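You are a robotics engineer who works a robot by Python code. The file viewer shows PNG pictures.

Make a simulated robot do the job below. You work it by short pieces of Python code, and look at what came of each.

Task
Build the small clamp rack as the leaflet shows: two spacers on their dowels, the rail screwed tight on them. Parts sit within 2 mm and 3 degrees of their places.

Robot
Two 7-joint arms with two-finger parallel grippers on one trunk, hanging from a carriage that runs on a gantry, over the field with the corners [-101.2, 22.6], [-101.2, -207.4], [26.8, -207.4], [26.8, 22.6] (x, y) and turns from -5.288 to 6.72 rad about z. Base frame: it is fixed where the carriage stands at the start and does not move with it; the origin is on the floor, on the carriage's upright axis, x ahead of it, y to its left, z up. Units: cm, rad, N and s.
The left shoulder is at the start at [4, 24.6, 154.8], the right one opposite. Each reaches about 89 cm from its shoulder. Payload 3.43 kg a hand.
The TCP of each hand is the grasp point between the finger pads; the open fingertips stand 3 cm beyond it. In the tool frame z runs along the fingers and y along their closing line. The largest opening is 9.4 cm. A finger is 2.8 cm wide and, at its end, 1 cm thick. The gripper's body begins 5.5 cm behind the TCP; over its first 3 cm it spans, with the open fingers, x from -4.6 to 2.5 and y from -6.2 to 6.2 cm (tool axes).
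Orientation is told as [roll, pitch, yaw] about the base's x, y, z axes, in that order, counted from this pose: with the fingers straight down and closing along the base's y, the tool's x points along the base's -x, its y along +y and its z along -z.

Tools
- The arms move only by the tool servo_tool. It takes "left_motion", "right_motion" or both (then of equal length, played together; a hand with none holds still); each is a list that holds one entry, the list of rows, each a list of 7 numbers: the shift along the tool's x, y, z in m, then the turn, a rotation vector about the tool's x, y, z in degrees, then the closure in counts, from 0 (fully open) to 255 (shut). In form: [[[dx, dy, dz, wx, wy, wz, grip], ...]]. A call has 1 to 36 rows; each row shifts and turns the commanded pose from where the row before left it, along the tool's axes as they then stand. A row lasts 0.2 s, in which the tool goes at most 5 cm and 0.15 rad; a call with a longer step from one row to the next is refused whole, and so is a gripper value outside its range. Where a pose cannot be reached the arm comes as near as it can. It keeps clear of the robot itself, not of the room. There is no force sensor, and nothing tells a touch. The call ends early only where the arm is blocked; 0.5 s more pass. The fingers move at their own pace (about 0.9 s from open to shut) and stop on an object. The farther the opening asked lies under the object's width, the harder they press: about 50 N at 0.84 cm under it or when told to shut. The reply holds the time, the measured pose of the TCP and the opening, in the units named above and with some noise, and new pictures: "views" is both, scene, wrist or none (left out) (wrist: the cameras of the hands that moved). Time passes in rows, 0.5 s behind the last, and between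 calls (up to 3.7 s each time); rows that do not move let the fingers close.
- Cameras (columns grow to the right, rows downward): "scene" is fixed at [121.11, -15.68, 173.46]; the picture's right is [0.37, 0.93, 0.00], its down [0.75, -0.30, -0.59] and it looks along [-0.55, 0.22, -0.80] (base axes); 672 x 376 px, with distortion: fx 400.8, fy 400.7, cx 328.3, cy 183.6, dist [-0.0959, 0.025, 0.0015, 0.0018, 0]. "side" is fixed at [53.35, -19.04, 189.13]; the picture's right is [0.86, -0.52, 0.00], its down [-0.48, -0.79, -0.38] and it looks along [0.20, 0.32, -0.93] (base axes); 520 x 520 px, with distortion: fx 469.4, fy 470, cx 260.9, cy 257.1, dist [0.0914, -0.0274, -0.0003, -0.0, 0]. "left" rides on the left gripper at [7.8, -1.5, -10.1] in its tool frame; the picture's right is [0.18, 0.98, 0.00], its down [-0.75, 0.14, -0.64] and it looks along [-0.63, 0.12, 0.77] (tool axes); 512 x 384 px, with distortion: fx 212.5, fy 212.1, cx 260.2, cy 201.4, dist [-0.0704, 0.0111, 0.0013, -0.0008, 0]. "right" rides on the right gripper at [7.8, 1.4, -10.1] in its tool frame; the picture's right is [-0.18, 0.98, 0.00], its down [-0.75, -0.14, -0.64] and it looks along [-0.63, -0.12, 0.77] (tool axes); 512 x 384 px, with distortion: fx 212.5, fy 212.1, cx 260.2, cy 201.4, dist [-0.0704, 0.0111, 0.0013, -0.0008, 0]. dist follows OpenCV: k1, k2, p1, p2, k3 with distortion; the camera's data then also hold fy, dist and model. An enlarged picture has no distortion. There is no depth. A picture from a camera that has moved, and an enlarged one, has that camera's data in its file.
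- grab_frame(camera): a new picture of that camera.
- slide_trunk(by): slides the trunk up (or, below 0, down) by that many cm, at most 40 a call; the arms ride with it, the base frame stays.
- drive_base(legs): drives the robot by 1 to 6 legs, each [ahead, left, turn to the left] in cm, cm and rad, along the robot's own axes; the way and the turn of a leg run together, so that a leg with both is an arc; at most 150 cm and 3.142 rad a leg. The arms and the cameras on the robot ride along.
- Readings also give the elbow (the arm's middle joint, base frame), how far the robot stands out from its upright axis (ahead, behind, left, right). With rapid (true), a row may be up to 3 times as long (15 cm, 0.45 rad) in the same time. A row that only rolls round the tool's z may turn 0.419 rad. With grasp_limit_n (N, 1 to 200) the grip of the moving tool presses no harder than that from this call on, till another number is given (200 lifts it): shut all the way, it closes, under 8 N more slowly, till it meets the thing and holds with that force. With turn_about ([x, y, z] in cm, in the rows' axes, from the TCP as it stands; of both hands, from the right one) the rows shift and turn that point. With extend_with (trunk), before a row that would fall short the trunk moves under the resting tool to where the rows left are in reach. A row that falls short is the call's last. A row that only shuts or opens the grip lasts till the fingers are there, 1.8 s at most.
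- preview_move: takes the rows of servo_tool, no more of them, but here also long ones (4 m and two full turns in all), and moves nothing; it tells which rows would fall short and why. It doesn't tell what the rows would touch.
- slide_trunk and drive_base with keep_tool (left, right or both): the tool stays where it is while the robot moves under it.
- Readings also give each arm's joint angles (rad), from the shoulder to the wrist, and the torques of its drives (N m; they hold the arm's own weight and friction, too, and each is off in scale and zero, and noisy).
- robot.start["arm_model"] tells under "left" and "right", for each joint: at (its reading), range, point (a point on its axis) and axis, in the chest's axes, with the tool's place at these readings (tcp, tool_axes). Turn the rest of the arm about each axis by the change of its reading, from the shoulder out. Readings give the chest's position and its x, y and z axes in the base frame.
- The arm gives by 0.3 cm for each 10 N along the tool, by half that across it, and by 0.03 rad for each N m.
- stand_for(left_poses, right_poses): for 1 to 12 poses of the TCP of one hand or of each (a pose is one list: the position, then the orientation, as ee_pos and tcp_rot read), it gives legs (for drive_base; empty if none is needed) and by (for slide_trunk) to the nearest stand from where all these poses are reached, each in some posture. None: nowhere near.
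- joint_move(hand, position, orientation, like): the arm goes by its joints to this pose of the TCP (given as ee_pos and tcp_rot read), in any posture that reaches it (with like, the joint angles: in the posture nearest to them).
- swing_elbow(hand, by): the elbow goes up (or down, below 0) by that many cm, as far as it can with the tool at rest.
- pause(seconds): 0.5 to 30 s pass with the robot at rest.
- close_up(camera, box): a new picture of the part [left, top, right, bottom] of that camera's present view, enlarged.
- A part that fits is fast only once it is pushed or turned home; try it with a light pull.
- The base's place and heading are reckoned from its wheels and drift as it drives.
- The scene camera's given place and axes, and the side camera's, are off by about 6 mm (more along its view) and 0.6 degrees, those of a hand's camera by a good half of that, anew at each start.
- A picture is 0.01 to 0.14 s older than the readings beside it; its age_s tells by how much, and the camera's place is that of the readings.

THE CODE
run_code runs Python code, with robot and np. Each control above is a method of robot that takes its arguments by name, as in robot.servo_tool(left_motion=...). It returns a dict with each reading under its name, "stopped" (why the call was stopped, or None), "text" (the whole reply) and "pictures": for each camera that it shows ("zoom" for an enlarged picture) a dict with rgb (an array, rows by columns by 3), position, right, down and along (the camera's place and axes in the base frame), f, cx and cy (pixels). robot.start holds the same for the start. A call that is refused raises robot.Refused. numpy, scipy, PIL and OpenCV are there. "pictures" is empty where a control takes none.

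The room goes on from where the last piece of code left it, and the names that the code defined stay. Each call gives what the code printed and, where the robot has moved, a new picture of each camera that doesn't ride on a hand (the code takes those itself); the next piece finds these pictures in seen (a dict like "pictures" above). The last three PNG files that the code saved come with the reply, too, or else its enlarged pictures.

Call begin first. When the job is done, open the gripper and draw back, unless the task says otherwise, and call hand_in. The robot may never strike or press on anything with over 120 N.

Request:
begin()

```text
The code runs in /workdir/runs/start0.
clock: 0.0
left_ee_pos: [32.26, 22.29, 107.93]
left_tcp_rot: [0.0, 0.001, -0.002]
left_grip_width: 9.42
left_joint angles: [-0.312, -0.066, 0.021, 2.115, -0.244, -1.806, 0.197]
left_joint torques: [3.45, -0.72, -0.36, 7.61, 0.01, -0.08, -0.07]
left_elbow: [-3.37, 22.56, 121.57]
right_ee_pos: [62.85, -13.1, 119.81]
right_tcp_rot: [0.0, 0.0, 0.001]
right_grip_width: 9.4
right_joint angles: [0.705, -0.136, -0.105, 1.152, -0.12, -1.868, 0.283]
right_joint torques: [22.21, -3.45, -1.84, 9.25, 0.2, 0.0, -0.05]
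right_elbow: [28.24, -19.84, 131.55]
trunk travel left (down, up): [-78.1, 0.0]
robot x, y, heading: [0.02, -0.0, -0.002]
stands out: [67.7, 9.6, 30.7, 31.1]
chest position: [-0.03, -0.04, 154.81]
chest axes: [[1.0, 0.0, 0.0], [0.0, 1.0, 0.0], [0.0, 0.0, 1.0]]
at 0 s; pictures: scene, side
```

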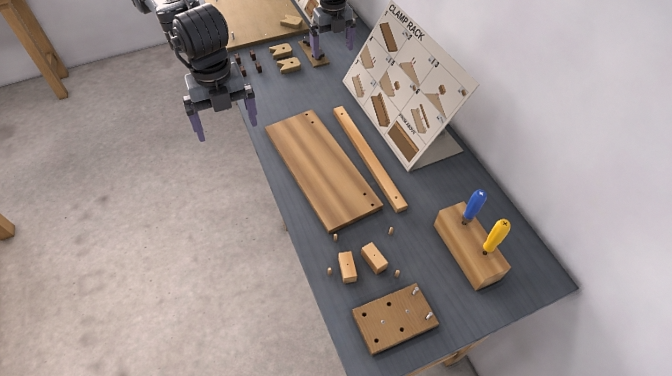

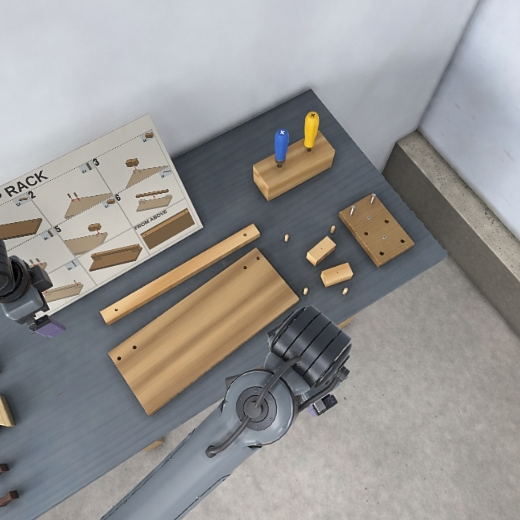

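```python
from PIL import Image
import cv2, json
print(robot.start.keys())
print(robot.start['arm_model'])
def save(p,name): Image.fromarray(p['rgb']).save(name)
r=robot.close_up(camera='scene',box=[335,0,490,175]); save(r['pictures']['zoom'],'a.png')
print(r['text']); print({k:v for k,v in r['pictures']['zoom'].items() if k!='rgb'}, r['pictures']['zoom']['rgb'].shape)
r=robot.close_up(camera='side',box=[0,110,210,320]); save(r['pictures']['zoom'],'b.png')
r=robot.close_up(camera='side',box=[240,100,430,310]); save(r['pictures']['zoom'],'c.png')
```

```text
dict_keys(['stopped', 'text', 'clock', 'left_ee_pos', 'left_tcp_rot', 'left_grip_width', 'left_joint angles', 'left_joint torques', 'left_elbow', 'right_ee_pos', 'right_tcp_rot', 'right_grip_width', 'right_joint angles', 'right_joint torques', 'right_elbow', 'trunk travel left (down, up)', 'robot x, y, heading', 'stands out', 'chest position', 'chest axes', 'pictures', 'arm_model'])
{'left': {'at': [-0.31294, -0.06615, 0.02059, 2.11534, -0.24347, -1.80729, 0.19722], 'range': [[-1.15192, 2.96706], [-0.40143, 2.56563], [-2.56563, 2.56563], [0.03491, 2.51327], [-1.46608, 1.46608], [-2.00713, 2.00713], [-3.00197, 3.00197]], 'point': [[4.0, 17.32, 0.0], [4.0, 24.62, 0.0], [0.88, 23.95, -9.65], [-3.43, 22.44, -33.13], [24.81, 23.77, -29.73], [32.26, 22.28, -27.9], [32.26, 22.28, -33.4]], 'axis': [[0.0, -1.0, 0.0], [0.9514, 0.0, -0.3079], [0.3072, 0.066, 0.9494], [0.0399, -0.9976, 0.0565], [-0.2298, 0.0459, 0.9722], [-0.1958, -0.9806, 0.0], [-0.0001, 0.0, 1.0]], 'slides': [False, False, False, False, False, False, False], 'tcp': [32.26, 22.28, -46.9], 'tool_axes': [[-1.0, -0.0001, -0.0001], [-0.0001, 1.0, 0.0], [0.0001, 0.0, -1.0]]}, 'right': {'at': [0.70424, -0.13544, -0.10402, 1.15122, -0.12008, -1.8675, 0.28187], 'range':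 [[-1.15192, 2.96706], [-0.40143, 2.56563], [-2.56563, 2.56563], [0.03491, 2.51327], [-1.46608, 1.46608], [-2.00713, 2.00713], [-3.00197, 3.00197]], 'point': [[4.0, -17.32, 0.0], [4.0, -24.62, 0.0], [10.52, -23.25, -7.67], [28.08, -19.72, -23.53], [55.71, -15.25, -18.3], [62.89, -13.17, -16.02], [62.89, -13.17, -21.52]], 'axis': [[0.0, -1.0, 0.0], [-0.7621, 0.0, -0.6475], [0.6416, 0.135, -0.7551], [0.1661, -0.9855, -0.0351], [0.2809, 0.0814, -0.9563], [0.2782, -0.9605, 0.0], [0.0001, 0.0, -1.0]], 'slides': [False, False, False, False, False, False, False], 'tcp': [62.89, -13.17, -35.02], 'tool_axes': [[-1.0, 0.0, -0.0001], [0.0, 1.0, 0.0], [0.0001, 0.0, -1.0]]}}
2.08 times; it has an f, cx and cy of its own
{'position': array([121.11, -15.68, 173.46]), 'right': array([0.3717, 0.9284, 0.    ]), 'down': array([ 0.7469, -0.299 , -0.5939]), 'along': array([-0.5513,  0.2207, -0.8045]), 'f': 832.2, 'cx': 155.3, 'cy': 395.3, 'age_s': 0.093} (378, 672, 3)
at 0 s; pictures: a.png, b.png, c.png
```

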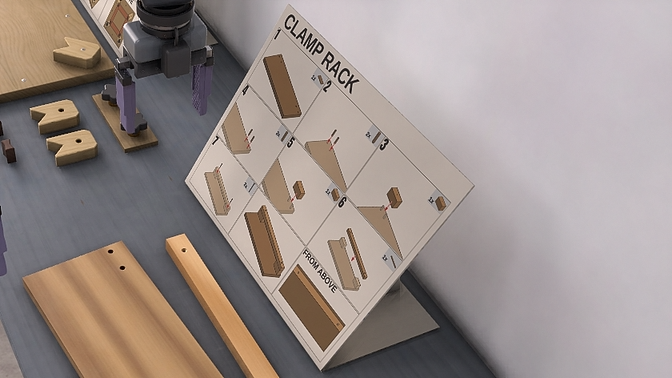

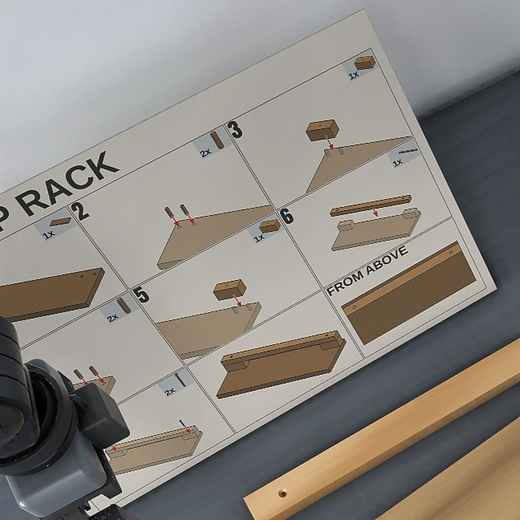

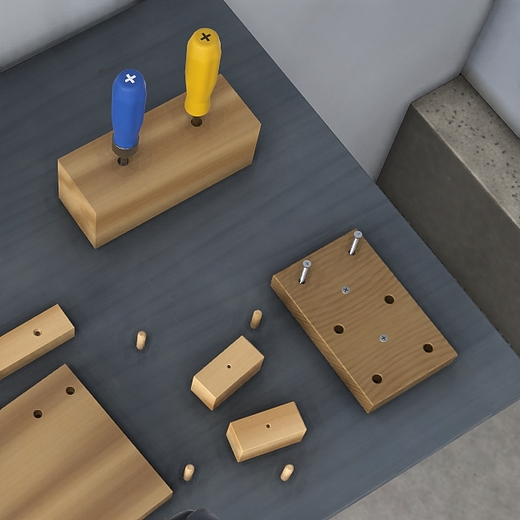

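```python
r=robot.close_up(camera='side',box=[100,125,205,230]); save(r['pictures']['zoom'],'a.png')
r=robot.close_up(camera='side',box=[10,170,115,275]); save(r['pictures']['zoom'],'b.png')
r=robot.close_up(camera='side',box=[20,220,140,320]); save(r['pictures']['zoom'],'c.png')
```

```text
at 0 s; pictures: a.png, b.png, c.png
```

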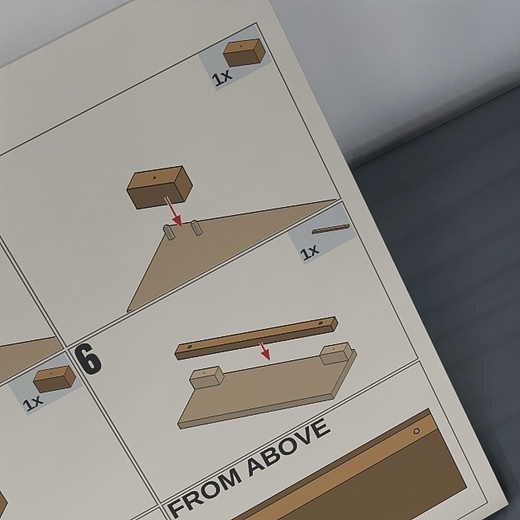

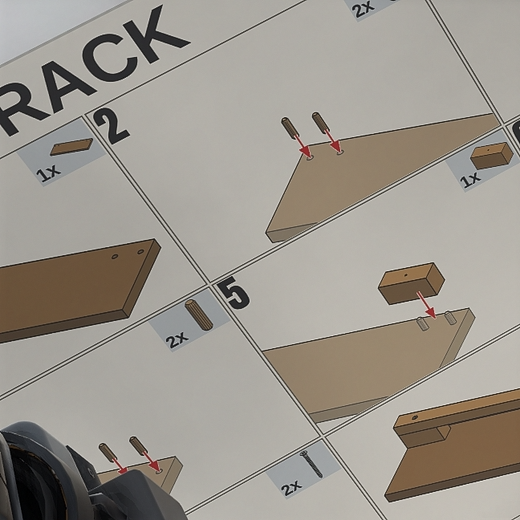

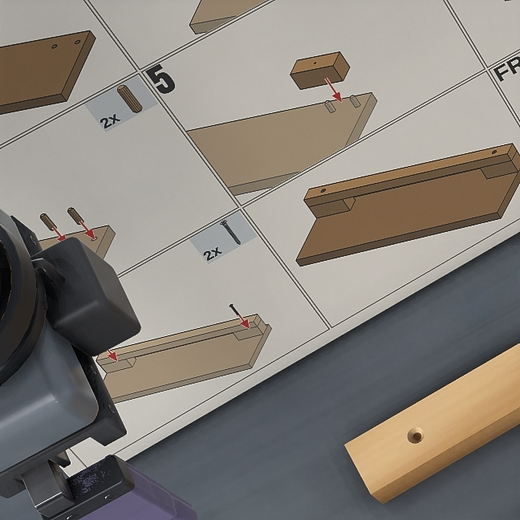

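```python
r=robot.close_up(camera='scene',box=[340,15,450,105]); save(r['pictures']['zoom'],'a.png')
r=robot.grab_frame(camera='left'); save(r['pictures']['left'],'b.png'); print({k:v for k,v in r['pictures']['left'].items() if k!='rgb'})
r=robot.grab_frame(camera='right'); save(r['pictures']['right'],'c.png'); print({k:v for k,v in r['pictures']['right'].items() if k!='rgb'})
print({k:v for k,v in robot.start['pictures']['side'].items() if k!='rgb'})
print({k:v for k,v in robot.start['pictures']['scene'].items() if k!='rgb'})
```

```text
{'position': array([ 24.37,  20.8 , 118.09]), 'right': array([-1.828e-01,  9.832e-01,  4.000e-04]), 'down': array([0.7534, 0.1398, 0.6426]), 'along': array([ 0.6318,  0.1177, -0.7662]), 'f': 212.5, 'cx': 260.2, 'cy': 201.4, 'fy': 212.1, 'dist': array([-0.0704,  0.0111,  0.0013, -0.0008,  0.    ]), 'model': 'radial', 'age_s': 0.084}
{'position': array([ 55.13, -11.65, 129.79]), 'right': array([1.835e-01, 9.830e-01, 4.000e-04]), 'down': array([ 0.754 , -0.1411,  0.6416]), 'along': array([ 0.6307, -0.1174, -0.7671]), 'f': 212.5, 'cx': 260.2, 'cy': 201.4, 'fy': 212.1, 'dist': array([-0.0704,  0.0111,  0.0013, -0.0008,  0.    ]), 'model': 'radial', 'age_s': 0.099}
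{'position': array([ 53.35, -19.04, 189.13]), 'right': array([ 0.8551, -0.5185,  0.    ]), 'down': array([-0.4798, -0.7913, -0.3789]), 'along': array([ 0.1965,  0.324 , -0.9254]), 'f': 469.4, 'cx': 260.9, 'cy': 257.1, 'fy': 470.0, 'dist': array([ 0.0914, -0.0274, -0.0003, -0.    ,  0.    ]), 'model': 'radial', 'age_s': 0.101}
{'position': array([121.11, -15.68, 173.46]), 'right': array([0.3717, 0.9284, 0.    ]), 'down': array([ 0.7469, -0.299 , -0.5939]), 'along': array([-0.5513,  0.2207, -0.8045]), 'f': 400.8, 'cx': 328.3, 'cy': 183.6, 'fy': 400.7, 'dist': array([-0.0959,  0.025 ,  0.0015,  0.0018,  0.    ]), 'model': 'radial', 'age_s': 0.093}
at 0 s; pictures: a.png, b.png, c.png
```

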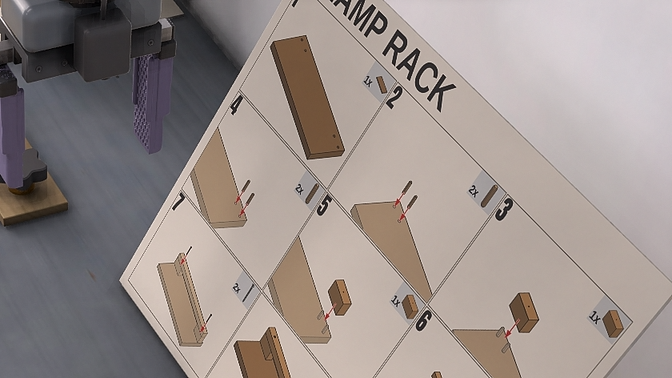

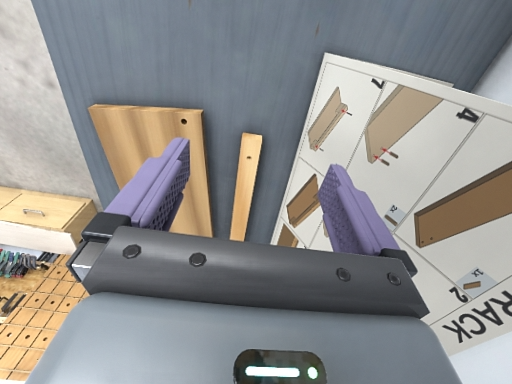

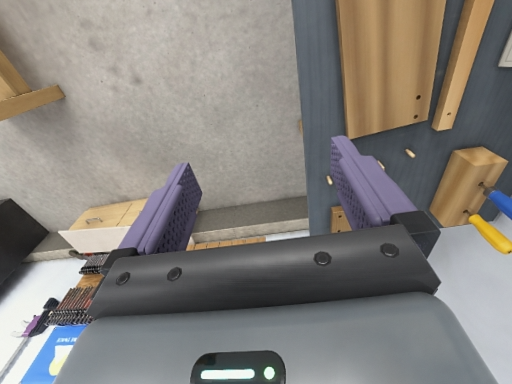

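```python
from scipy.spatial.transform import Rotation as Rot
np.set_printoptions(precision=3,suppress=True,linewidth=160)
def camR(p): return np.array([p['right'],p['down'],p['along']]).T
def Kof(p): return np.array([[p['f'],0,p['cx']],[0,p.get('fy',p['f']),p['cy']],[0,0,1.]])
def ray(p,uv):
    d=p.get('dist',None); d=np.zeros(5) if d is None else np.array(d,float)
    x=cv2.undistortPointsIter(np.array([[uv]],float),Kof(p),d,None,None,(3,50,1e-9))[0,0]
    v=camR(p)@np.array([x[0],x[1],1.]); return np.array(p['position'],float),v/np.linalg.norm(v)
def proj(p,X):
    X=np.atleast_2d(X); d=p.get('dist',None); d=np.zeros(5) if d is None else np.array(d,float)
    Xc=(X-np.array(p['position']))@camR(p)
    return cv2.projectPoints(Xc,np.zeros(3),np.zeros(3),Kof(p),d)[0][:,0]
def onz(p,uv,z):
    o,v=ray(p,uv); return o+v*(z-o[2])/v[2]
def tri(obs):
    A=np.zeros((3,3));b=np.zeros(3);rs=[]
    for p,uv in obs:
        o,v=ray(p,uv);M=np.eye(3)-np.outer(v,v);A+=M;b+=M@o;rs.append((o,M))
    X=np.linalg.solve(A,b); return X,[round(float(np.linalg.norm(M@(X-o))),3) for o,M in rs]
sc=robot.start['pictures']['scene']; sd=robot.start['pictures']['side']
pts={'boardNL':((265,128),(148,414)),'boardFL':((310,109),(108,354)),'boardFR':((383,204),(257,247)),'boardNR':((329,229),(299,298)),
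'h1':((307.5,114),(119.5,358.5)),'h2':((312,121),(134.5,347.5)),'h3':((365,194),(247,266.5)),'h4':((372.5,204.5),(257.5,256.5)),
'railL':((342,112),(116,309)),'railR':((400,200),(245.5,234.5)),
'sp1':((374,255),(321.5,248.5)),'sp2':((347,264),(338,273)),
'd1':((391,228),(287,236)),'d2':((397,271),(333,227)),'d3':((329,269),(346,290)),'d4':((335,234.5),(305.5,290)),
'blue':((481,192),(282,132)),'yel':((504,222),(312,115)),'s1':((413.5,290),(352.5,208.5)),'s2':((427.5,315),(373,196)),
'tblcorner':((579,289),(311,89))}
for k,(a,b) in pts.items(): print(k,*tri([(sc,a),(sd,b)]))
```

```text
boardNL [37.772 -1.811 89.394] [0.472, 0.472]
boardFL [35.985 12.937 90.247] [0.509, 0.509]
boardFR [74.873 17.871 90.108] [0.343, 0.343]
boardNR [76.502  2.668 90.073] [0.321, 0.321]
h1 [37.54  11.268 89.951] [0.199, 0.199]
h2 [41.174 11.475 90.356] [0.313, 0.313]
h3 [70.467 14.939 90.155] [0.324, 0.324]
h4 [73.811 15.699 89.781] [0.542, 0.542]
railL [41.405 20.885 90.847] [0.303, 0.303]
railR [74.57  22.858 88.544] [0.119, 0.119]
sp1 [87.04   9.554 90.916] [0.432, 0.432]
sp2 [86.843  2.844 90.996] [0.318, 0.318]
d1 [82.073 16.385 90.714] [0.378, 0.378]
d2 [92.418 12.716 90.667] [0.462, 0.462]
d3 [86.248 -1.234 90.472] [0.337, 0.337]
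d4 [78.629  3.355 90.487] [0.339, 0.339]
blue [ 89.175  31.24  107.103] [0.36, 0.36]
yel [ 96.923  31.517 107.016] [0.452, 0.452]
s1 [98.213 13.555 92.393] [0.624, 0.624]
s2 [104.1    13.669  92.471] [0.684, 0.684]
tblcorner [111.683  50.834  87.579] [0.454, 0.454]
at 0 s; pictures: none, as the robot has not moved
```

```python
r=robot.close_up(camera='scene',box=[430,180,540,270]); save(r['pictures']['zoom'],'a.png')
r=robot.close_up(camera='scene',box=[320,220,450,350]); save(r['pictures']['zoom'],'b.png')
r=robot.close_up(camera='side',box=[255,100,340,185]); save(r['pictures']['zoom'],'c.png')
```

```text
at 0 s; pictures: a.png, b.png, c.png
```

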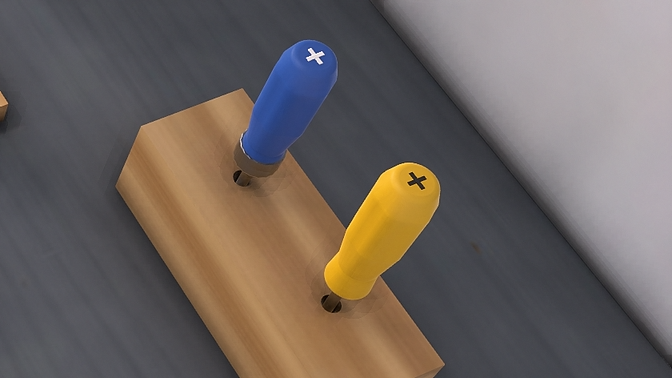

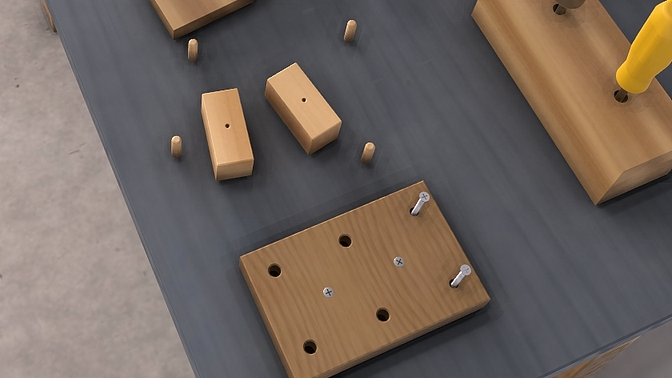

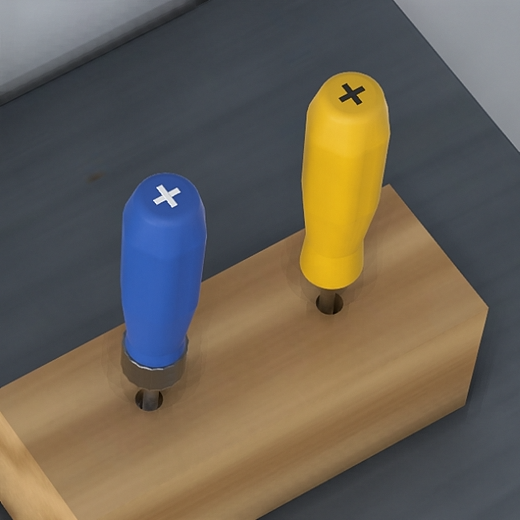

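```python
from scipy.optimize import least_squares
AM=robot.start['arm_model']
R0=np.diag([-1.,1,-1])
def Rrpy(r): return Rot.from_euler('xyz',r).as_matrix()@R0
def rpyR(R): return Rot.from_matrix(R@R0.T).as_euler('xyz')
def fk(h,q,full=False):
    m=AM[h]; R=np.eye(3); t=np.zeros(3); P=[]
    for i in range(7):
        a=np.array(m['axis'][i]); a=a/np.linalg.norm(a); p=np.array(m['point'][i])
        P.append(R@p+t)
        Ri=Rot.from_rotvec(a*(q[i]-m['at'][i])).as_matrix()
        t=t+R@(p-Ri@p); R=R@Ri
    out=(R@np.array(m['tcp'])+t, R@np.array(m['tool_axes']).T)
    return out+(np.array(P),) if full else out
def Rz(a): return Rot.from_euler('z',a).as_matrix()
def ik(h,pos,R,stand,q0=None,w=0.02):
    x,y,th,z=stand; Rc=Rz(th); pc=Rc.T@(np.array(pos)-[x,y,z]); Rl=Rc.T@R
    rg=np.array(AM[h]['range']); mid=rg.mean(1); half=(rg[:,1]-rg[:,0])/2
    if q0 is None: q0=np.array(AM[h]['at'])
    def f(q):
        p,Rq=fk(h,q); return np.r_[p-pc,30*Rot.from_matrix(Rq@Rl.T).as_rotvec(),w*((q-mid)/half)**3]
    s=least_squares(f,np.clip(q0,rg[:,0]+1e-3,rg[:,1]-1e-3),bounds=(rg[:,0],rg[:,1]))
    return s.x,np.linalg.norm(s.fun[:6])
import time
for stand in [(26.5,10,0.785,150),(26.5,0,0.9,150),(26.5,-10,1.1,145),(26.5,-12,1.3,145)]:
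    print(stand)
    for nm,h,p in [('bL','right',(39,11,94)),('bL','right',(39,11,112)),('bR','right',(72,15,94)),('bR','right',(72,15,112)),('d3','right',(86,-1,93)),('scr','right',(104,14,95)),('blue','right',(89,31,104)),('blue','right',(89,31,116)),('yel','right',(97,31,116)),('hold','left',(50,6,93)),('hold','left',(60,8,93)),('hold','left',(68,12,96))]:
        q,e=ik(h,p,Rrpy([0,0,stand[2]]),stand)
        print('  ',nm,h,p,q.round(2),round(e,2))
```

```text
(26.5, 10, 0.785, 150)
   bL right (39, 11, 94) [-0.24  0.58 -1.27  2.07  0.51 -1.43  0.82] 0.0
   bL right (39, 11, 112) [-0.93 -0.31 -0.3   2.51 -1.47 -2.01  1.39] 1.13
   bR right (72, 15, 94) [-0.18  0.   -0.01  1.76  0.59 -1.57 -0.58] 0.0
   bR right (72, 15, 112) [-0.16 -0.02  0.12  2.21 -0.   -2.01 -0.13] 1.66
   d3 right (86, -1, 93) [ 0.02  0.07  0.8   1.47 -0.75 -1.53 -0.05] 0.0
   scr right (104, 14, 95) [ 0.82  0.36  0.31  0.3  -0.   -1.18 -0.47] 0.0
   blue right (89, 31, 104) [ 0.54  0.05  0.21  1.12 -0.65 -1.68  0.44] 0.0
   blue right (89, 31, 116) [ 0.57  0.09 -0.02  1.41  0.22 -1.99 -0.23] 0.0
   yel right (97, 31, 116) [ 0.78  0.13  0.03  1.06  0.26 -1.85 -0.37] 0.0
   hold left (50, 6, 93) [ 0.04 -0.18 -1.34  1.33 -0.04 -1.51  1.38] 0.0
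   hold left (60, 8, 93) [ 0.2  -0.4  -1.18  0.97 -0.23 -1.4   1.44] 0.49
   hold left (68, 12, 96) [ 0.31 -0.4  -1.05  0.99 -0.35 -1.39  1.45] 4.23
(26.5, 0, 0.9, 150)
   bL right (39, 11, 94) [-0.19  0.36 -1.11  1.94  0.37 -1.53  0.77] 0.0
   bL right (39, 11, 112) [-0.19  0.32 -1.02  2.4  -0.   -2.01  1.05] 0.86
   bR right (72, 15, 94) [-0.07  0.01 -0.06  1.65  0.49 -1.58 -0.44] 0.0
   bR right (72, 15, 112) [-0.04 -0.    0.05  2.09  0.   -2.01 -0.05] 1.68
   d3 right (86, -1, 93) [ 0.03  0.06  0.72  1.48 -0.75 -1.53  0.03] 0.0
   scr right (104, 14, 95) [ 0.89  0.37  0.28  0.18  0.   -1.11 -0.46] 0.92
   blue right (89, 31, 104) [ 0.78  0.16  0.06  0.72 -0.9  -1.48  0.74] 0.0
   blue right (89, 31, 116) [ 0.7   0.08 -0.03  1.2   0.24 -1.91 -0.26] 0.0
   yel right (97, 31, 116) [ 1.06  0.22  0.17  0.53 -0.87 -1.62  0.59] 0.0
   hold left (50, 6, 93) [ 0.04 -0.08 -1.19  1.44 -0.07 -1.53  1.26] 0.0
   hold left (60, 8, 93) [ 0.24 -0.34 -1.06  1.02 -0.33 -1.42  1.42] 0.0
   hold left (68, 12, 96) [ 0.39 -0.4  -0.95  0.91 -0.44 -1.37  1.44] 3.25
(26.5, -10, 1.1, 145)
   bL right (39, 11, 94) [-0.11  0.23 -0.95  1.95  0.32 -1.71  0.65] 0.0
   bL right (39, 11, 112) [-0.15  0.16 -0.83  2.35 -0.   -2.01  0.85] 4.83
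   bR right (72, 15, 94) [ 0.01  0.07 -0.05  1.69  0.53 -1.72 -0.48] 0.0
   bR right (72, 15, 112) [ 0.06  0.01  0.12  2.07  0.   -2.01 -0.12] 4.77
   d3 right (86, -1, 93) [-0.01  0.07  0.51  1.65  0.56 -1.69 -1.06] 0.0
   scr right (104, 14, 95) [ 0.79  0.43  0.38  0.45 -0.02 -1.33 -0.55] 0.0
   blue right (89, 31, 104) [ 0.89  0.24  0.17  0.64 -0.89 -1.54  0.6 ] 0.0
   blue right (89, 31, 116) [ 0.83  0.17  0.08  1.1   0.14 -1.94 -0.31] 0.0
   yel right (97, 31, 116) [ 1.16  0.32  0.2   0.47 -0.64 -1.67  0.26] 0.0
   hold left (50, 6, 93) [ 0.07 -0.11 -1.1   1.53  0.14 -1.66  0.97] 0.0
   hold left (60, 8, 93) [ 0.27 -0.38 -0.96  1.08 -0.25 -1.54  1.26] 0.0
   hold left (68, 12, 96) [ 0.39 -0.4  -0.91  1.03 -0.42 -1.46  1.39] 5.47
(26.5, -12, 1.3, 145)
   bL right (39, 11, 94) [-0.17  0.27 -0.85  2.    0.41 -1.7   0.48] 0.0
   bL right (39, 11, 112) [-0.22  0.19 -0.7   2.41 -0.   -2.01  0.72] 4.6
   bR right (72, 15, 94) [-0.09  0.07  0.15  1.78  0.58 -1.73 -0.71] 0.0
   bR right (72, 15, 112) [-0.04 -0.01  0.34  2.17 -0.   -2.01 -0.34] 4.97
   d3 right (86, -1, 93) [-0.08  0.02  0.75  1.72  0.58 -1.7  -1.32] 0.0
   scr right (104, 14, 95) [ 0.66  0.46  0.67  0.62  0.55 -1.38 -1.33] 0.0
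   blue right (89, 31, 104) [ 0.65  0.26  0.2   1.02  0.56 -1.73 -0.87] 0.0
   blue right (89, 31, 116) [ 0.7   0.28  0.32  1.26  0.   -2.01 -0.42] 0.24
   yel right (97, 31, 116) [ 0.87  0.41  0.29  0.92  0.09 -1.87 -0.58] 0.0
   hold left (50, 6, 93) [ 0.1  -0.2  -1.14  1.42  0.05 -1.64  1.1 ] 0.0
   hold left (60, 8, 93) [ 0.24 -0.4  -1.07  1.08 -0.24 -1.49  1.35] 2.71
   hold left (68, 12, 96) [ 0.35 -0.4  -1.05  1.08 -0.38 -1.4   1.49] 9.22
at 0 s; pictures: none, as the robot has not moved
```

```python
print('leaf TR',tri([(sc,(481,84)),(sd,(150,114))]))
print('leaf BR',tri([(sc,(409,170)),(sd,(203,227))]))
print('leaf BL',onz(sc,(343,81),88))
print('prop',onz(sc,(318,66),88),onz(sc,(300,42),88),onz(sc,(290,70),88),onz(sc,(258,70),88))
print('table near edge',onz(sc,(345,375),88),onz(sc,(250,130),88))
r=robot.close_up(camera='scene',box=[190,0,370,110]); save(r['pictures']['zoom'],'a.png')
ST={'last':robot.start,'grip':{'left':0,'right':0}}
def upd(r):
    ST['last']=r
    if r.get('stopped'): print('STOPPED:',r['stopped'])
    return r
def pose(h,r=None):
    r=r or ST['last']; return np.array(r[h+'_ee_pos'],float),Rrpy(r[h+'_tcp_rot'])
def show(h=None):
    r=ST['last']
    for hh in ([h] if h else ['left','right']):
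        print(hh,r[hh+'_ee_pos'],r[hh+'_tcp_rot'],'w',r[hh+'_grip_width'],'q',r[hh+'_joint angles'],'tq',r[hh+'_joint torques'])
    print('t',r['clock'],'chest',r['chest position'],'base',r['robot x, y, heading'])
def rows_between(p0,Ra,p1,Rb,grip,step=3.0,astep=0.12,n=None,rv=None):
    if rv is None: rv=Rot.from_matrix(Ra.T@Rb).as_rotvec()
    if n is None: n=max(1,int(np.ceil(max(np.linalg.norm(p1-p0)/step,np.linalg.norm(rv)/astep))))
    rows=[];R=Ra.copy()
    for i in range(n):
        d=R.T@(p1-p0)/n/100
        rows.append([*map(float,d),*map(float,np.degrees(rv/n)),float(grip)])
        R=R@Rot.from_rotvec(rv/n).as_matrix()
    return rows
print(robot.start['left_ee_pos'],type(robot.start['left_ee_pos']))
```

```text
leaf TR (array([ 66.489,  44.467, 113.609]), [0.027, 0.027])
leaf BR (array([66.908, 29.639, 88.781]), [0.126, 0.126])
leaf BL [25.284 27.885 88.   ]
prop [14.727 23.085 88.   ] [-1.067 22.052 88.   ] [13.182 13.499 88.   ] [ 8.974  3.399 88.   ]
table near edge [107.676  -6.76   88.   ] [35.583 -6.44  88.   ]
[32.26, 22.29, 107.93] <class 'list'>
at 0 s; pictures: a.png
```

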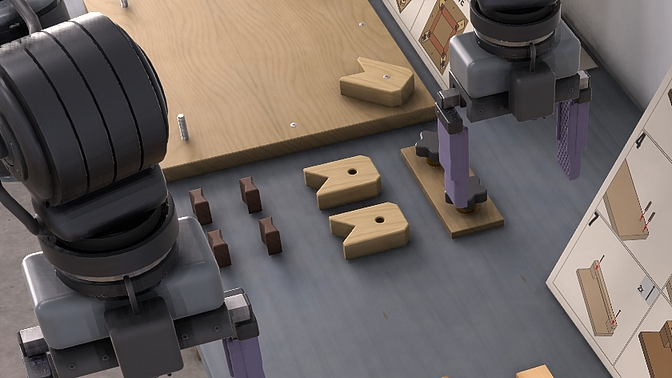

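```python
CMD={h:pose(h) for h in ['left','right']}
def servo(h,rows,**kw):
    r=None
    for i in range(0,len(rows),36):
        r=upd(robot.servo_tool(**{h+'_motion':[rows[i:i+36]]},**kw))
        if r.get('stopped'): break
    ST['grip'][h]=rows[-1][6]
    return r
def goto(h,p=None,R=None,grip=None,step=3.0,astep=0.12,n=None,rv=None,quiet=False,**kw):
    p0,Ra=CMD[h]
    p=p0.copy() if p is None else np.array(p,float); R=Ra if R is None else R
    g=ST['grip'][h] if grip is None else grip
    rows=rows_between(p0,Ra,p,R,g,step,astep,n,rv)
    r=servo(h,rows,**kw); CMD[h]=(p,R)
    pm,Rm=pose(h)
    e=pm-p; er=Rot.from_matrix(Rm@R.T).as_rotvec()
    if r.get('stopped') or np.linalg.norm(e)>0.6: print('!!',r['text'])
    if not quiet: print(h,'at',pm,'err',e,'rot err',er,'w',r[h+'_grip_width'])
    return r
r=goto('left',[27,22,109],Rrpy([0,0,0])); print(r['text'])
r=goto('right',[42,-20,114],Rrpy([0,0,0])); show()
```

```text
left at [ 27.04  22.17 108.99] err [ 0.04  0.17 -0.01] rot err [ 0.     0.001 -0.002] w 9.42
clock: 1.1
left_ee_pos: [27.04, 22.17, 108.99]
left_tcp_rot: [0.0, 0.001, -0.002]
left_grip_width: 9.42
left_joint angles: [-0.478, -0.063, 0.005, 2.264, -0.248, -1.791, 0.209]
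left_joint torques: [1.55, -0.96, -0.17, 7.46, 0.08, -0.17, -0.08]
left_elbow: [-8.69, 22.55, 123.06]
right_ee_pos: [62.85, -13.1, 119.81]
right_tcp_rot: [0.0, 0.0, 0.001]
right_grip_width: 9.4
right_joint angles: [0.705, -0.136, -0.105, 1.152, -0.12, -1.868, 0.281]
right_joint torques: [21.92, -2.99, -2.04, 9.4, 0.17, 0.03, -0.07]
right_elbow: [28.24, -19.84, 131.55]
left joints allow a turn about the tool's z of: [0.175, -3.142]
trunk travel left (down, up): [-78.1, 0.0]
robot x, y, heading: [0.02, -0.0, -0.002]
stands out: [67.7, 15.0, 30.7, 31.1]
chest position: [-0.03, -0.04, 154.81]
chest axes: [[1.0, 0.0, 0.0], [0.0, 1.0, 0.0], [0.0, 0.0, 1.0]]
!! clock: 2.8
left_ee_pos: [27.09, 22.17, 108.99]
left_tcp_rot: [0.0, 0.001, -0.002]
left_grip_width: 9.42
left_joint angles: [-0.476, -0.063, 0.005, 2.264, -0.248, -1.792, 0.208]
left_joint torques: [0.96, -0.38, -0.38, 7.76, -0.02, -0.04, -0.04]
left_elbow: [-8.69, 22.55, 123.06]
right_ee_pos: [54.76, -15.8, 117.47]
right_tcp_rot: [0.0, -0.002, 0.001]
right_grip_width: 9.4
right_joint angles: [0.445, -0.213, 0.105, 1.506, -0.595, -2.004, 0.546]
right_joint torques: [18.45, -3.34, -3.71, 8.52, 0.25, -0.1, -0.04]
right_elbow: [20.97, -17.7, 126.44]
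right hand out of reach, approached as far as the arm can: row 4 (row 4: the arm would meet the robot's body; short by 2.5 cm and 0.0 rad)
right joints allow a turn about the tool's z of: [3.142, 0.0]
trunk travel left (down, up): [-78.1, 0.0]
robot x, y, heading: [0.02, -0.0, -0.002]
stands out: [60.0, 14.9, 30.7, 31.4]
chest position: [-0.02, -0.04, 154.8]
chest axes: [[1.0, 0.0, 0.0001], [0.0, 1.0, 0.0], [-0.0001, 0.0, 1.0]]
right at [ 54.76 -15.8  117.47] err [12.76  4.2   3.47] rot err [ 0.    -0.002  0.001] w 9.4
left [27.09, 22.17, 108.99] [0.0, 0.001, -0.002] w 9.42 q [-0.476, -0.063, 0.005, 2.264, -0.248, -1.792, 0.208] tq [0.96, -0.38, -0.38, 7.76, -0.02, -0.04, -0.04]
right [54.76, -15.8, 117.47] [0.0, -0.002, 0.001] w 9.4 q [0.445, -0.213, 0.105, 1.506, -0.595, -2.004, 0.546] tq [18.45, -3.34, -3.71, 8.52, 0.25, -0.1, -0.04]
t 2.8 chest [-0.02, -0.04, 154.8] base [0.02, -0.0, -0.002]
at 3 s; pictures: scene, side
```

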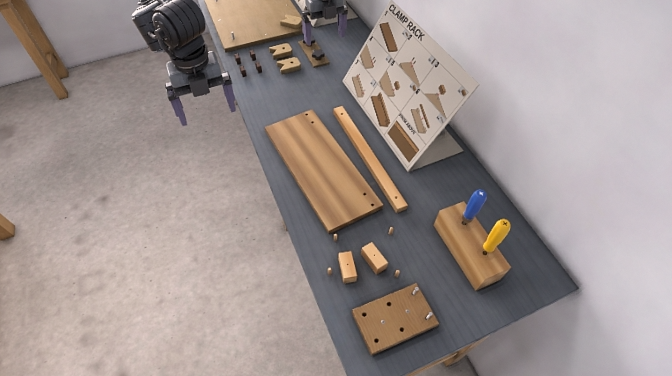

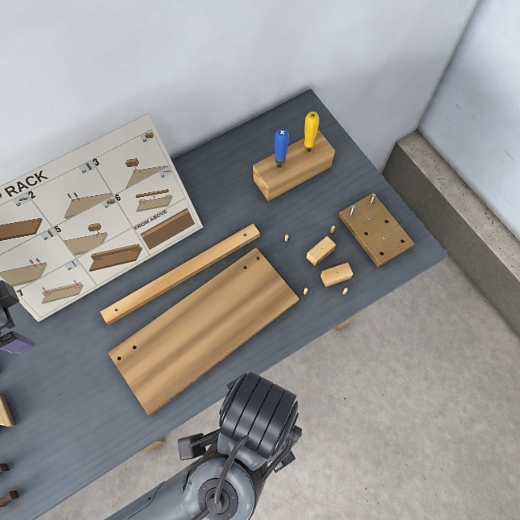

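```python
r=robot.close_up(camera='side',box=[120,185,205,270]); save(r['pictures']['zoom'],'a.png')
r=robot.close_up(camera='side',box=[15,235,150,325]); save(r['pictures']['zoom'],'b.png')
r=robot.close_up(camera='side',box=[0,205,86,291]); save(r['pictures']['zoom'],'c.png')
CMD['right']=(pose('right')[0],Rrpy([0,0,0]))
r=goto('right',[52,-18,108]); r=goto('right',[42,-22,106]); show()
```

```text
right at [ 52.02 -17.96 108.06] err [0.02 0.04 0.06] rot err [0.    0.    0.001] w 9.4
right at [ 41.93 -22.01 105.97] err [-0.07 -0.01 -0.03] rot err [-0.001 -0.003 -0.   ] w 9.4
left [27.07, 22.15, 108.98] [0.0, 0.001, -0.002] w 9.42 q [-0.478, -0.063, 0.003, 2.264, -0.248, -1.791, 0.209] tq [1.01, -0.38, -0.52, 7.94, -0.07, -0.02, -0.02]
right [41.93, -22.01, 105.97] [-0.001, -0.003, 0.0] w 9.4 q [0.01, -0.154, 0.192, 1.768, -0.719, -1.801, 0.511] tq [10.27, -2.55, -3.11, 8.89, 0.26, -0.05, -0.09]
t 5.4 chest [-0.02, -0.04, 154.8] base [0.02, -0.0, -0.002]
at 5 s; pictures: scene, side, a.png, b.png, c.png
```

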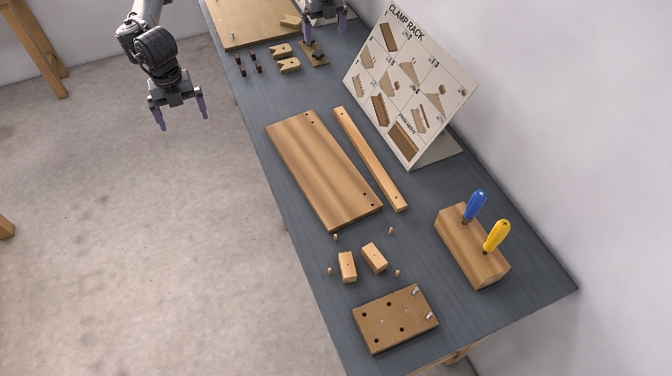

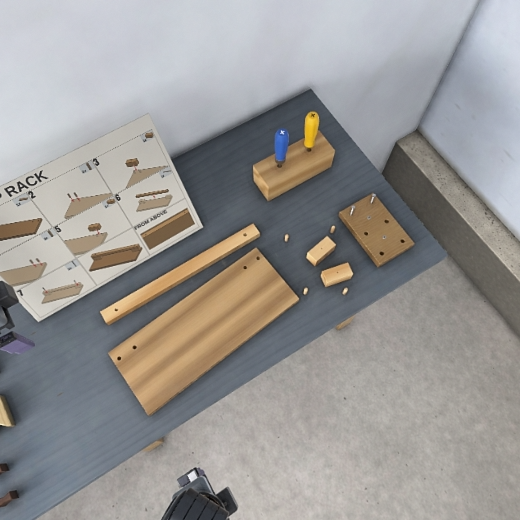

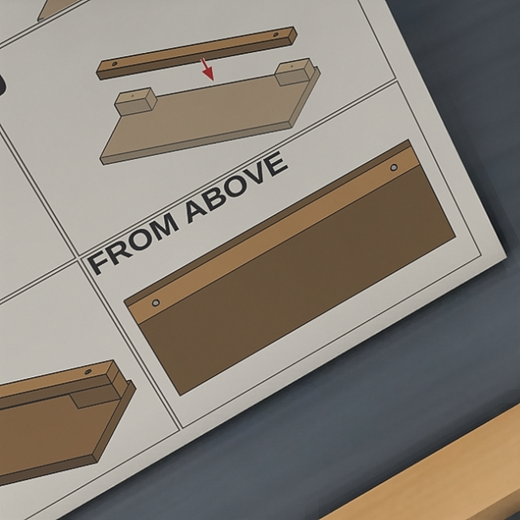

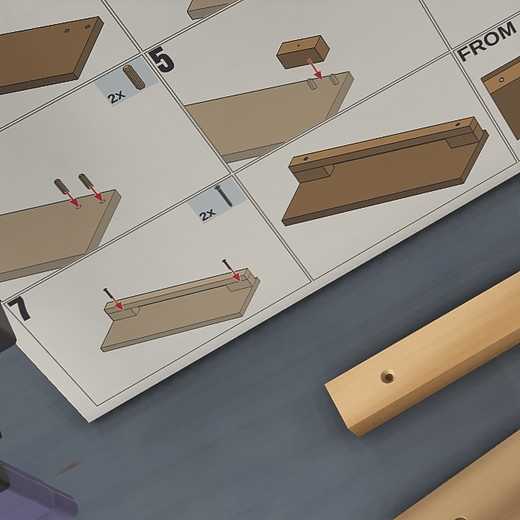

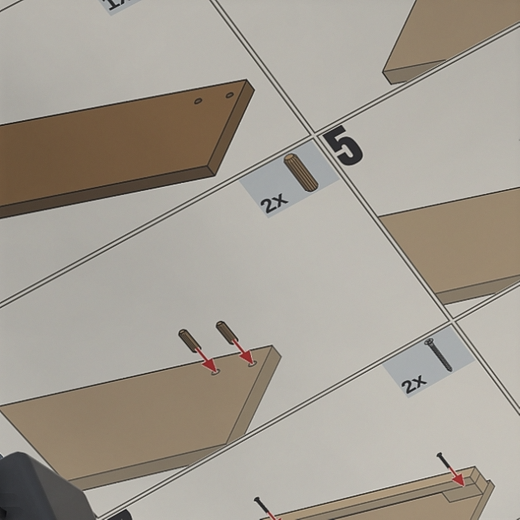

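```python
r=upd(robot.drive_base(legs=[[26.2,-9,0]])); show()
r=upd(robot.drive_base(legs=[[0,0,1.1]])); print(r['text'])
```

```text
left [53.19, 13.07, 108.99] [0.0, 0.001, -0.002] w 9.42 q [-0.478, -0.063, 0.003, 2.264, -0.248, -1.791, 0.209] tq [1.1, -0.89, -0.36, 7.95, 0.03, -0.03, -0.05]
right [68.19, -30.89, 105.95] [0.0, 0.001, 0.001] w 9.4 q [0.012, -0.154, 0.192, 1.766, -0.717, -1.805, 0.511] tq [10.04, -1.6, -2.82, 9.14, 0.16, 0.05, -0.05]
t 7.5 chest [26.16, -8.98, 154.82] base [26.47, -8.66, -0.001]
clock: 10.5
left_ee_pos: [18.88, 25.16, 108.99]
left_tcp_rot: [0.0, 0.002, 1.095]
left_grip_width: 9.42
left_joint angles: [-0.478, -0.063, 0.005, 2.264, -0.248, -1.791, 0.208]
left_joint torques: [1.3, -0.38, -0.62, 7.62, -0.03, -0.13, -0.02]
left_elbow: [2.26, -6.63, 123.35]
right_ee_pos: [65.02, 18.27, 105.98]
right_tcp_rot: [0.001, 0.0, 1.094]
right_grip_width: 9.4
right_joint angles: [0.012, -0.152, 0.19, 1.765, -0.717, -1.805, 0.513]
right_joint torques: [10.12, -2.08, -2.7, 9.36, 0.15, 0.09, -0.11]
right_elbow: [47.65, -11.44, 121.26]
trunk travel left (down, up): [-78.1, 0.0]
robot x, y, heading: [26.15, -9.1, 1.095]
stands out: [47.2, 15.0, 30.7, 31.2]
chest position: [26.15, -8.97, 154.82]
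chest axes: [[0.4582, 0.8889, 0.0], [-0.8889, 0.4582, 0.0001], [0.0001, -0.0001, 1.0]]
at 10 s; pictures: scene, side
```

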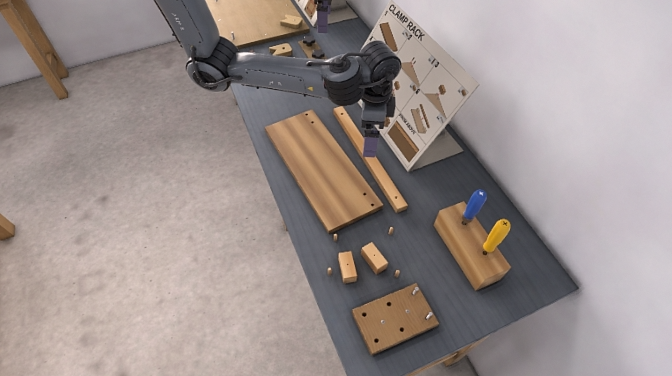

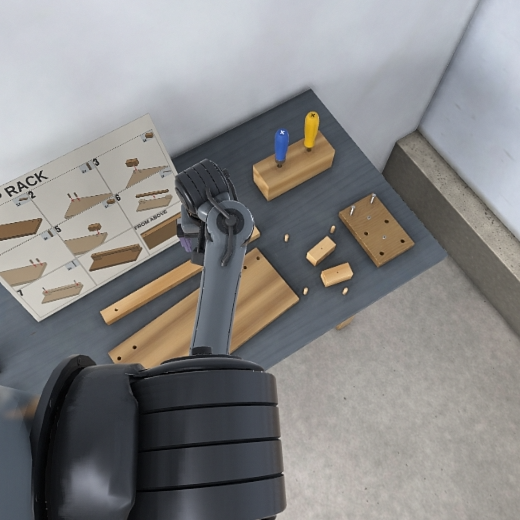

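```python
CMD={h:pose(h) for h in ['left','right']}
CMD['right']=(CMD['right'][0],Rrpy([0,0,1.095]));CMD['left']=(CMD['left'][0],Rrpy([0,0,1.095]))
r=goto('right',[72,12,101],Rrpy([0,0,1.1]))
t=time.time()
for i in range(6):
    r=robot.grab_frame(camera='right'); p=r['pictures']['right']
    print(list(r.keys()) if i==0 else '',p['position'],p['along'],p['right'],r.get('right_ee_pos'),r.get('clock'))
print(time.time()-t)
save(p,'a.png')
r=robot.close_up(camera='right',box=[200,40,320,130]);print(r['text'],{k:v for k,v in r['pictures']['zoom'].items() if k!='rgb'},r['pictures']['zoom']['rgb'].shape)
save(r['pictures']['zoom'],'b.png')
for i in range(5):
    r=robot.pause(seconds=0.5); print(r['right_ee_pos'],r['right_tcp_rot'],r['right_joint angles'],r['right_joint torques'],r['chest position'])
```

```text
right at [ 71.9   11.92 101.06] err [-0.1  -0.08  0.06] rot err [ 0.001  0.003 -0.004] w 9.4
['stopped', 'text', 'taken', 'pictures'] [ 67.09   5.7  111.15] [ 0.393  0.507 -0.767] [-0.789  0.614  0.002] None None
 [ 67.09   5.7  111.15] [ 0.393  0.507 -0.767] [-0.789  0.614  0.002] None None
 [ 67.09   5.7  111.15] [ 0.393  0.507 -0.767] [-0.789  0.614  0.002] None None
 [ 67.09   5.7  111.15] [ 0.393  0.507 -0.767] [-0.789  0.614  0.002] None None
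 [ 67.09   5.7  111.15] [ 0.393  0.507 -0.767] [-0.789  0.614  0.002] None None
 [ 67.09   5.7  111.15] [ 0.393  0.507 -0.767] [-0.789  0.614  0.002] None None
6.71923041343689
3.92 times; it has an f, cx and cy of its own {'position': array([ 67.09,   5.7 , 111.15]), 'right': array([-0.789,  0.614,  0.002]), 'down': array([0.471, 0.605, 0.642]), 'along': array([ 0.393,  0.507, -0.767]), 'f': 833.9, 'cx': 256.1, 'cy': 667.1, 'age_s': 0.079} (384, 512, 3)
[71.87, 11.9, 101.07] [0.001, 0.0, 1.094] [-0.031, -0.072, 0.379, 1.686, -0.744, -1.651, 0.361] [9.12, 1.79, -2.16, 9.09, 0.18, -0.04, -0.04] [26.16, -8.98, 154.82]
[71.87, 11.9, 101.07] [0.001, 0.0, 1.094] [-0.031, -0.072, 0.379, 1.686, -0.744, -1.651, 0.361] [9.36, 1.14, -2.06, 9.21, 0.13, -0.03, -0.05] [26.16, -8.98, 154.82]
[71.87, 11.91, 101.07] [0.001, 0.0, 1.094] [-0.031, -0.072, 0.379, 1.686, -0.744, -1.651, 0.361] [9.21, 1.11, -2.19, 9.09, 0.19, -0.02, -0.04] [26.16, -8.98, 154.82]
[71.87, 11.91, 101.07] [0.001, 0.0, 1.094] [-0.031, -0.072, 0.379, 1.686, -0.744, -1.651, 0.361] [9.24, 1.14, -1.8, 9.07, 0.17, -0.02, -0.03] [26.16, -8.98, 154.82]
[71.87, 11.91, 101.07] [0.001, 0.0, 1.094] [-0.031, -0.072, 0.379, 1.686, -0.744, -1.651, 0.361] [9.13, 1.48, -1.93, 9.12, 0.16, -0.02, -0.05] [26.16, -8.98, 154.82]
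at 14 s; pictures: scene, side, a.png, b.png
```

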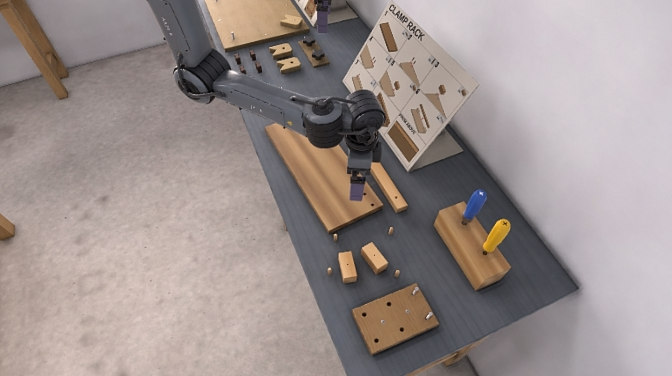

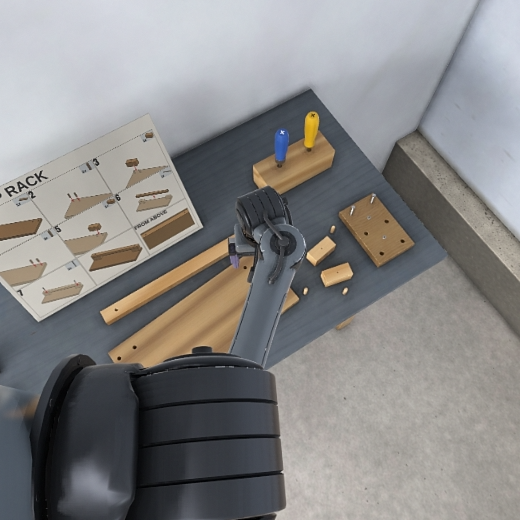

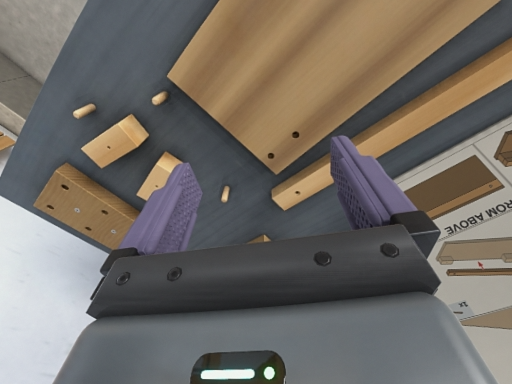

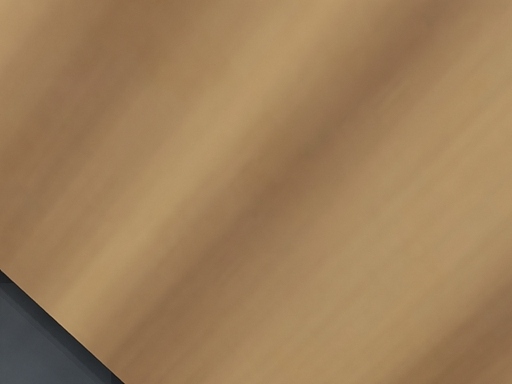

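```python
MOUNT={'right':(np.array([7.8,1.4,-10.1]),None),'left':(np.array([7.8,-1.5,-10.1]),None)}
for h in ['left','right']:
    p=robot.start['pictures'].get(h) or robot.grab_frame(camera=h)['pictures'][h]
    upd(robot.pause(seconds=0.5)); p=robot.grab_frame(camera=h)['pictures'][h]
    pp,R=pose(h); Rc=R.T@camR(p); u,s,vt=np.linalg.svd(Rc); MOUNT[h]=(R.T@(p['position']-pp),u@vt); print(MOUNT[h])
HC={'f':212.5,'fy':212.1,'cx':260.2,'cy':201.4,'dist':np.array([-0.0704,0.0111,0.0013,-0.0008,0])}
NOM={h:MOUNT[h] for h in MOUNT}
def mkcam(h,tp,intr,mount=None):
    t,Rm=(mount or MOUNT[h]); Rw=tp[1]@Rm
    c={k:intr[k] for k in ['f','fy','cx','cy','dist'] if k in intr}
    c.update(position=tp[0]+tp[1]@t,right=Rw[:,0],down=Rw[:,1],along=Rw[:,2]); return c
def settle(s=0.5): return upd(robot.pause(seconds=s))
def snap(h,X=None,w=86,uv=None,name=None):
    tp=pose(h)
    if X is None and uv is None:
        p=robot.grab_frame(camera=h)['pictures'][h]
    else:
        if uv is None: uv=proj(mkcam(h,tp,HC),X)[0]
        hh=w*0.75
        u=float(np.clip(uv[0],w/2,512-w/2)); v=float(np.clip(uv[1],hh/2,384-hh/2))
        p=robot.close_up(camera=h,box=[u-w/2,v-hh/2,u+w/2,v+hh/2])['pictures']['zoom']
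    c=mkcam(h,tp,p); c['rgb']=p['rgb']; c['tp']=tp; c['h']=h; c['raw']={k:v for k,v in p.items() if k!='rgb'}
    if name: save(c,name)
    return c
def recam(c):
    c.update(mkcam(c['h'],c['tp'],c)); return c
def fixzoom(cam,X,w=None,name=None):
    p={'scene':sc,'side':sd}[cam]; uv=proj(p,X)[0]; H,W=p['rgb'].shape[:2]
    w=w or W/6; hh=w*H/W
    u=float(np.clip(uv[0],w/2,W-w/2)); v=float(np.clip(uv[1],hh/2,H-hh/2))
    z=robot.close_up(camera=cam,box=[u-w/2,v-hh/2,u+w/2,v+hh/2])['pictures']['zoom']
    if name: save(z,name)
    return z
c=snap('right',[72,15.2,90],name='a.png'); print(c['raw'])
c=snap('right',[75,23,89.8],name='b.png')
c=snap('right',[82,16.4,89.5],name='c.png')
```

```text
(array([  7.949,  -1.554, -10.224]), array([[ 0.185, -0.753, -0.631],
       [ 0.983,  0.142,  0.119],
       [-0.   , -0.643,  0.766]]))
(array([  7.721,   1.447, -10.089]), array([[-0.183, -0.754, -0.631],
       [ 0.983, -0.14 , -0.118],
       [ 0.001, -0.642,  0.767]]))
{'position': array([ 67.05,   5.71, 111.16]), 'right': array([-0.789,  0.614,  0.   ]), 'down': array([0.471, 0.605, 0.641]), 'along': array([ 0.394,  0.506, -0.767]), 'f': 1234.0, 'cx': 151.3, 'cy': 490.2, 'age_s': 0.078}
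at 15 s; pictures: scene, side, a.png, b.png, c.png
```

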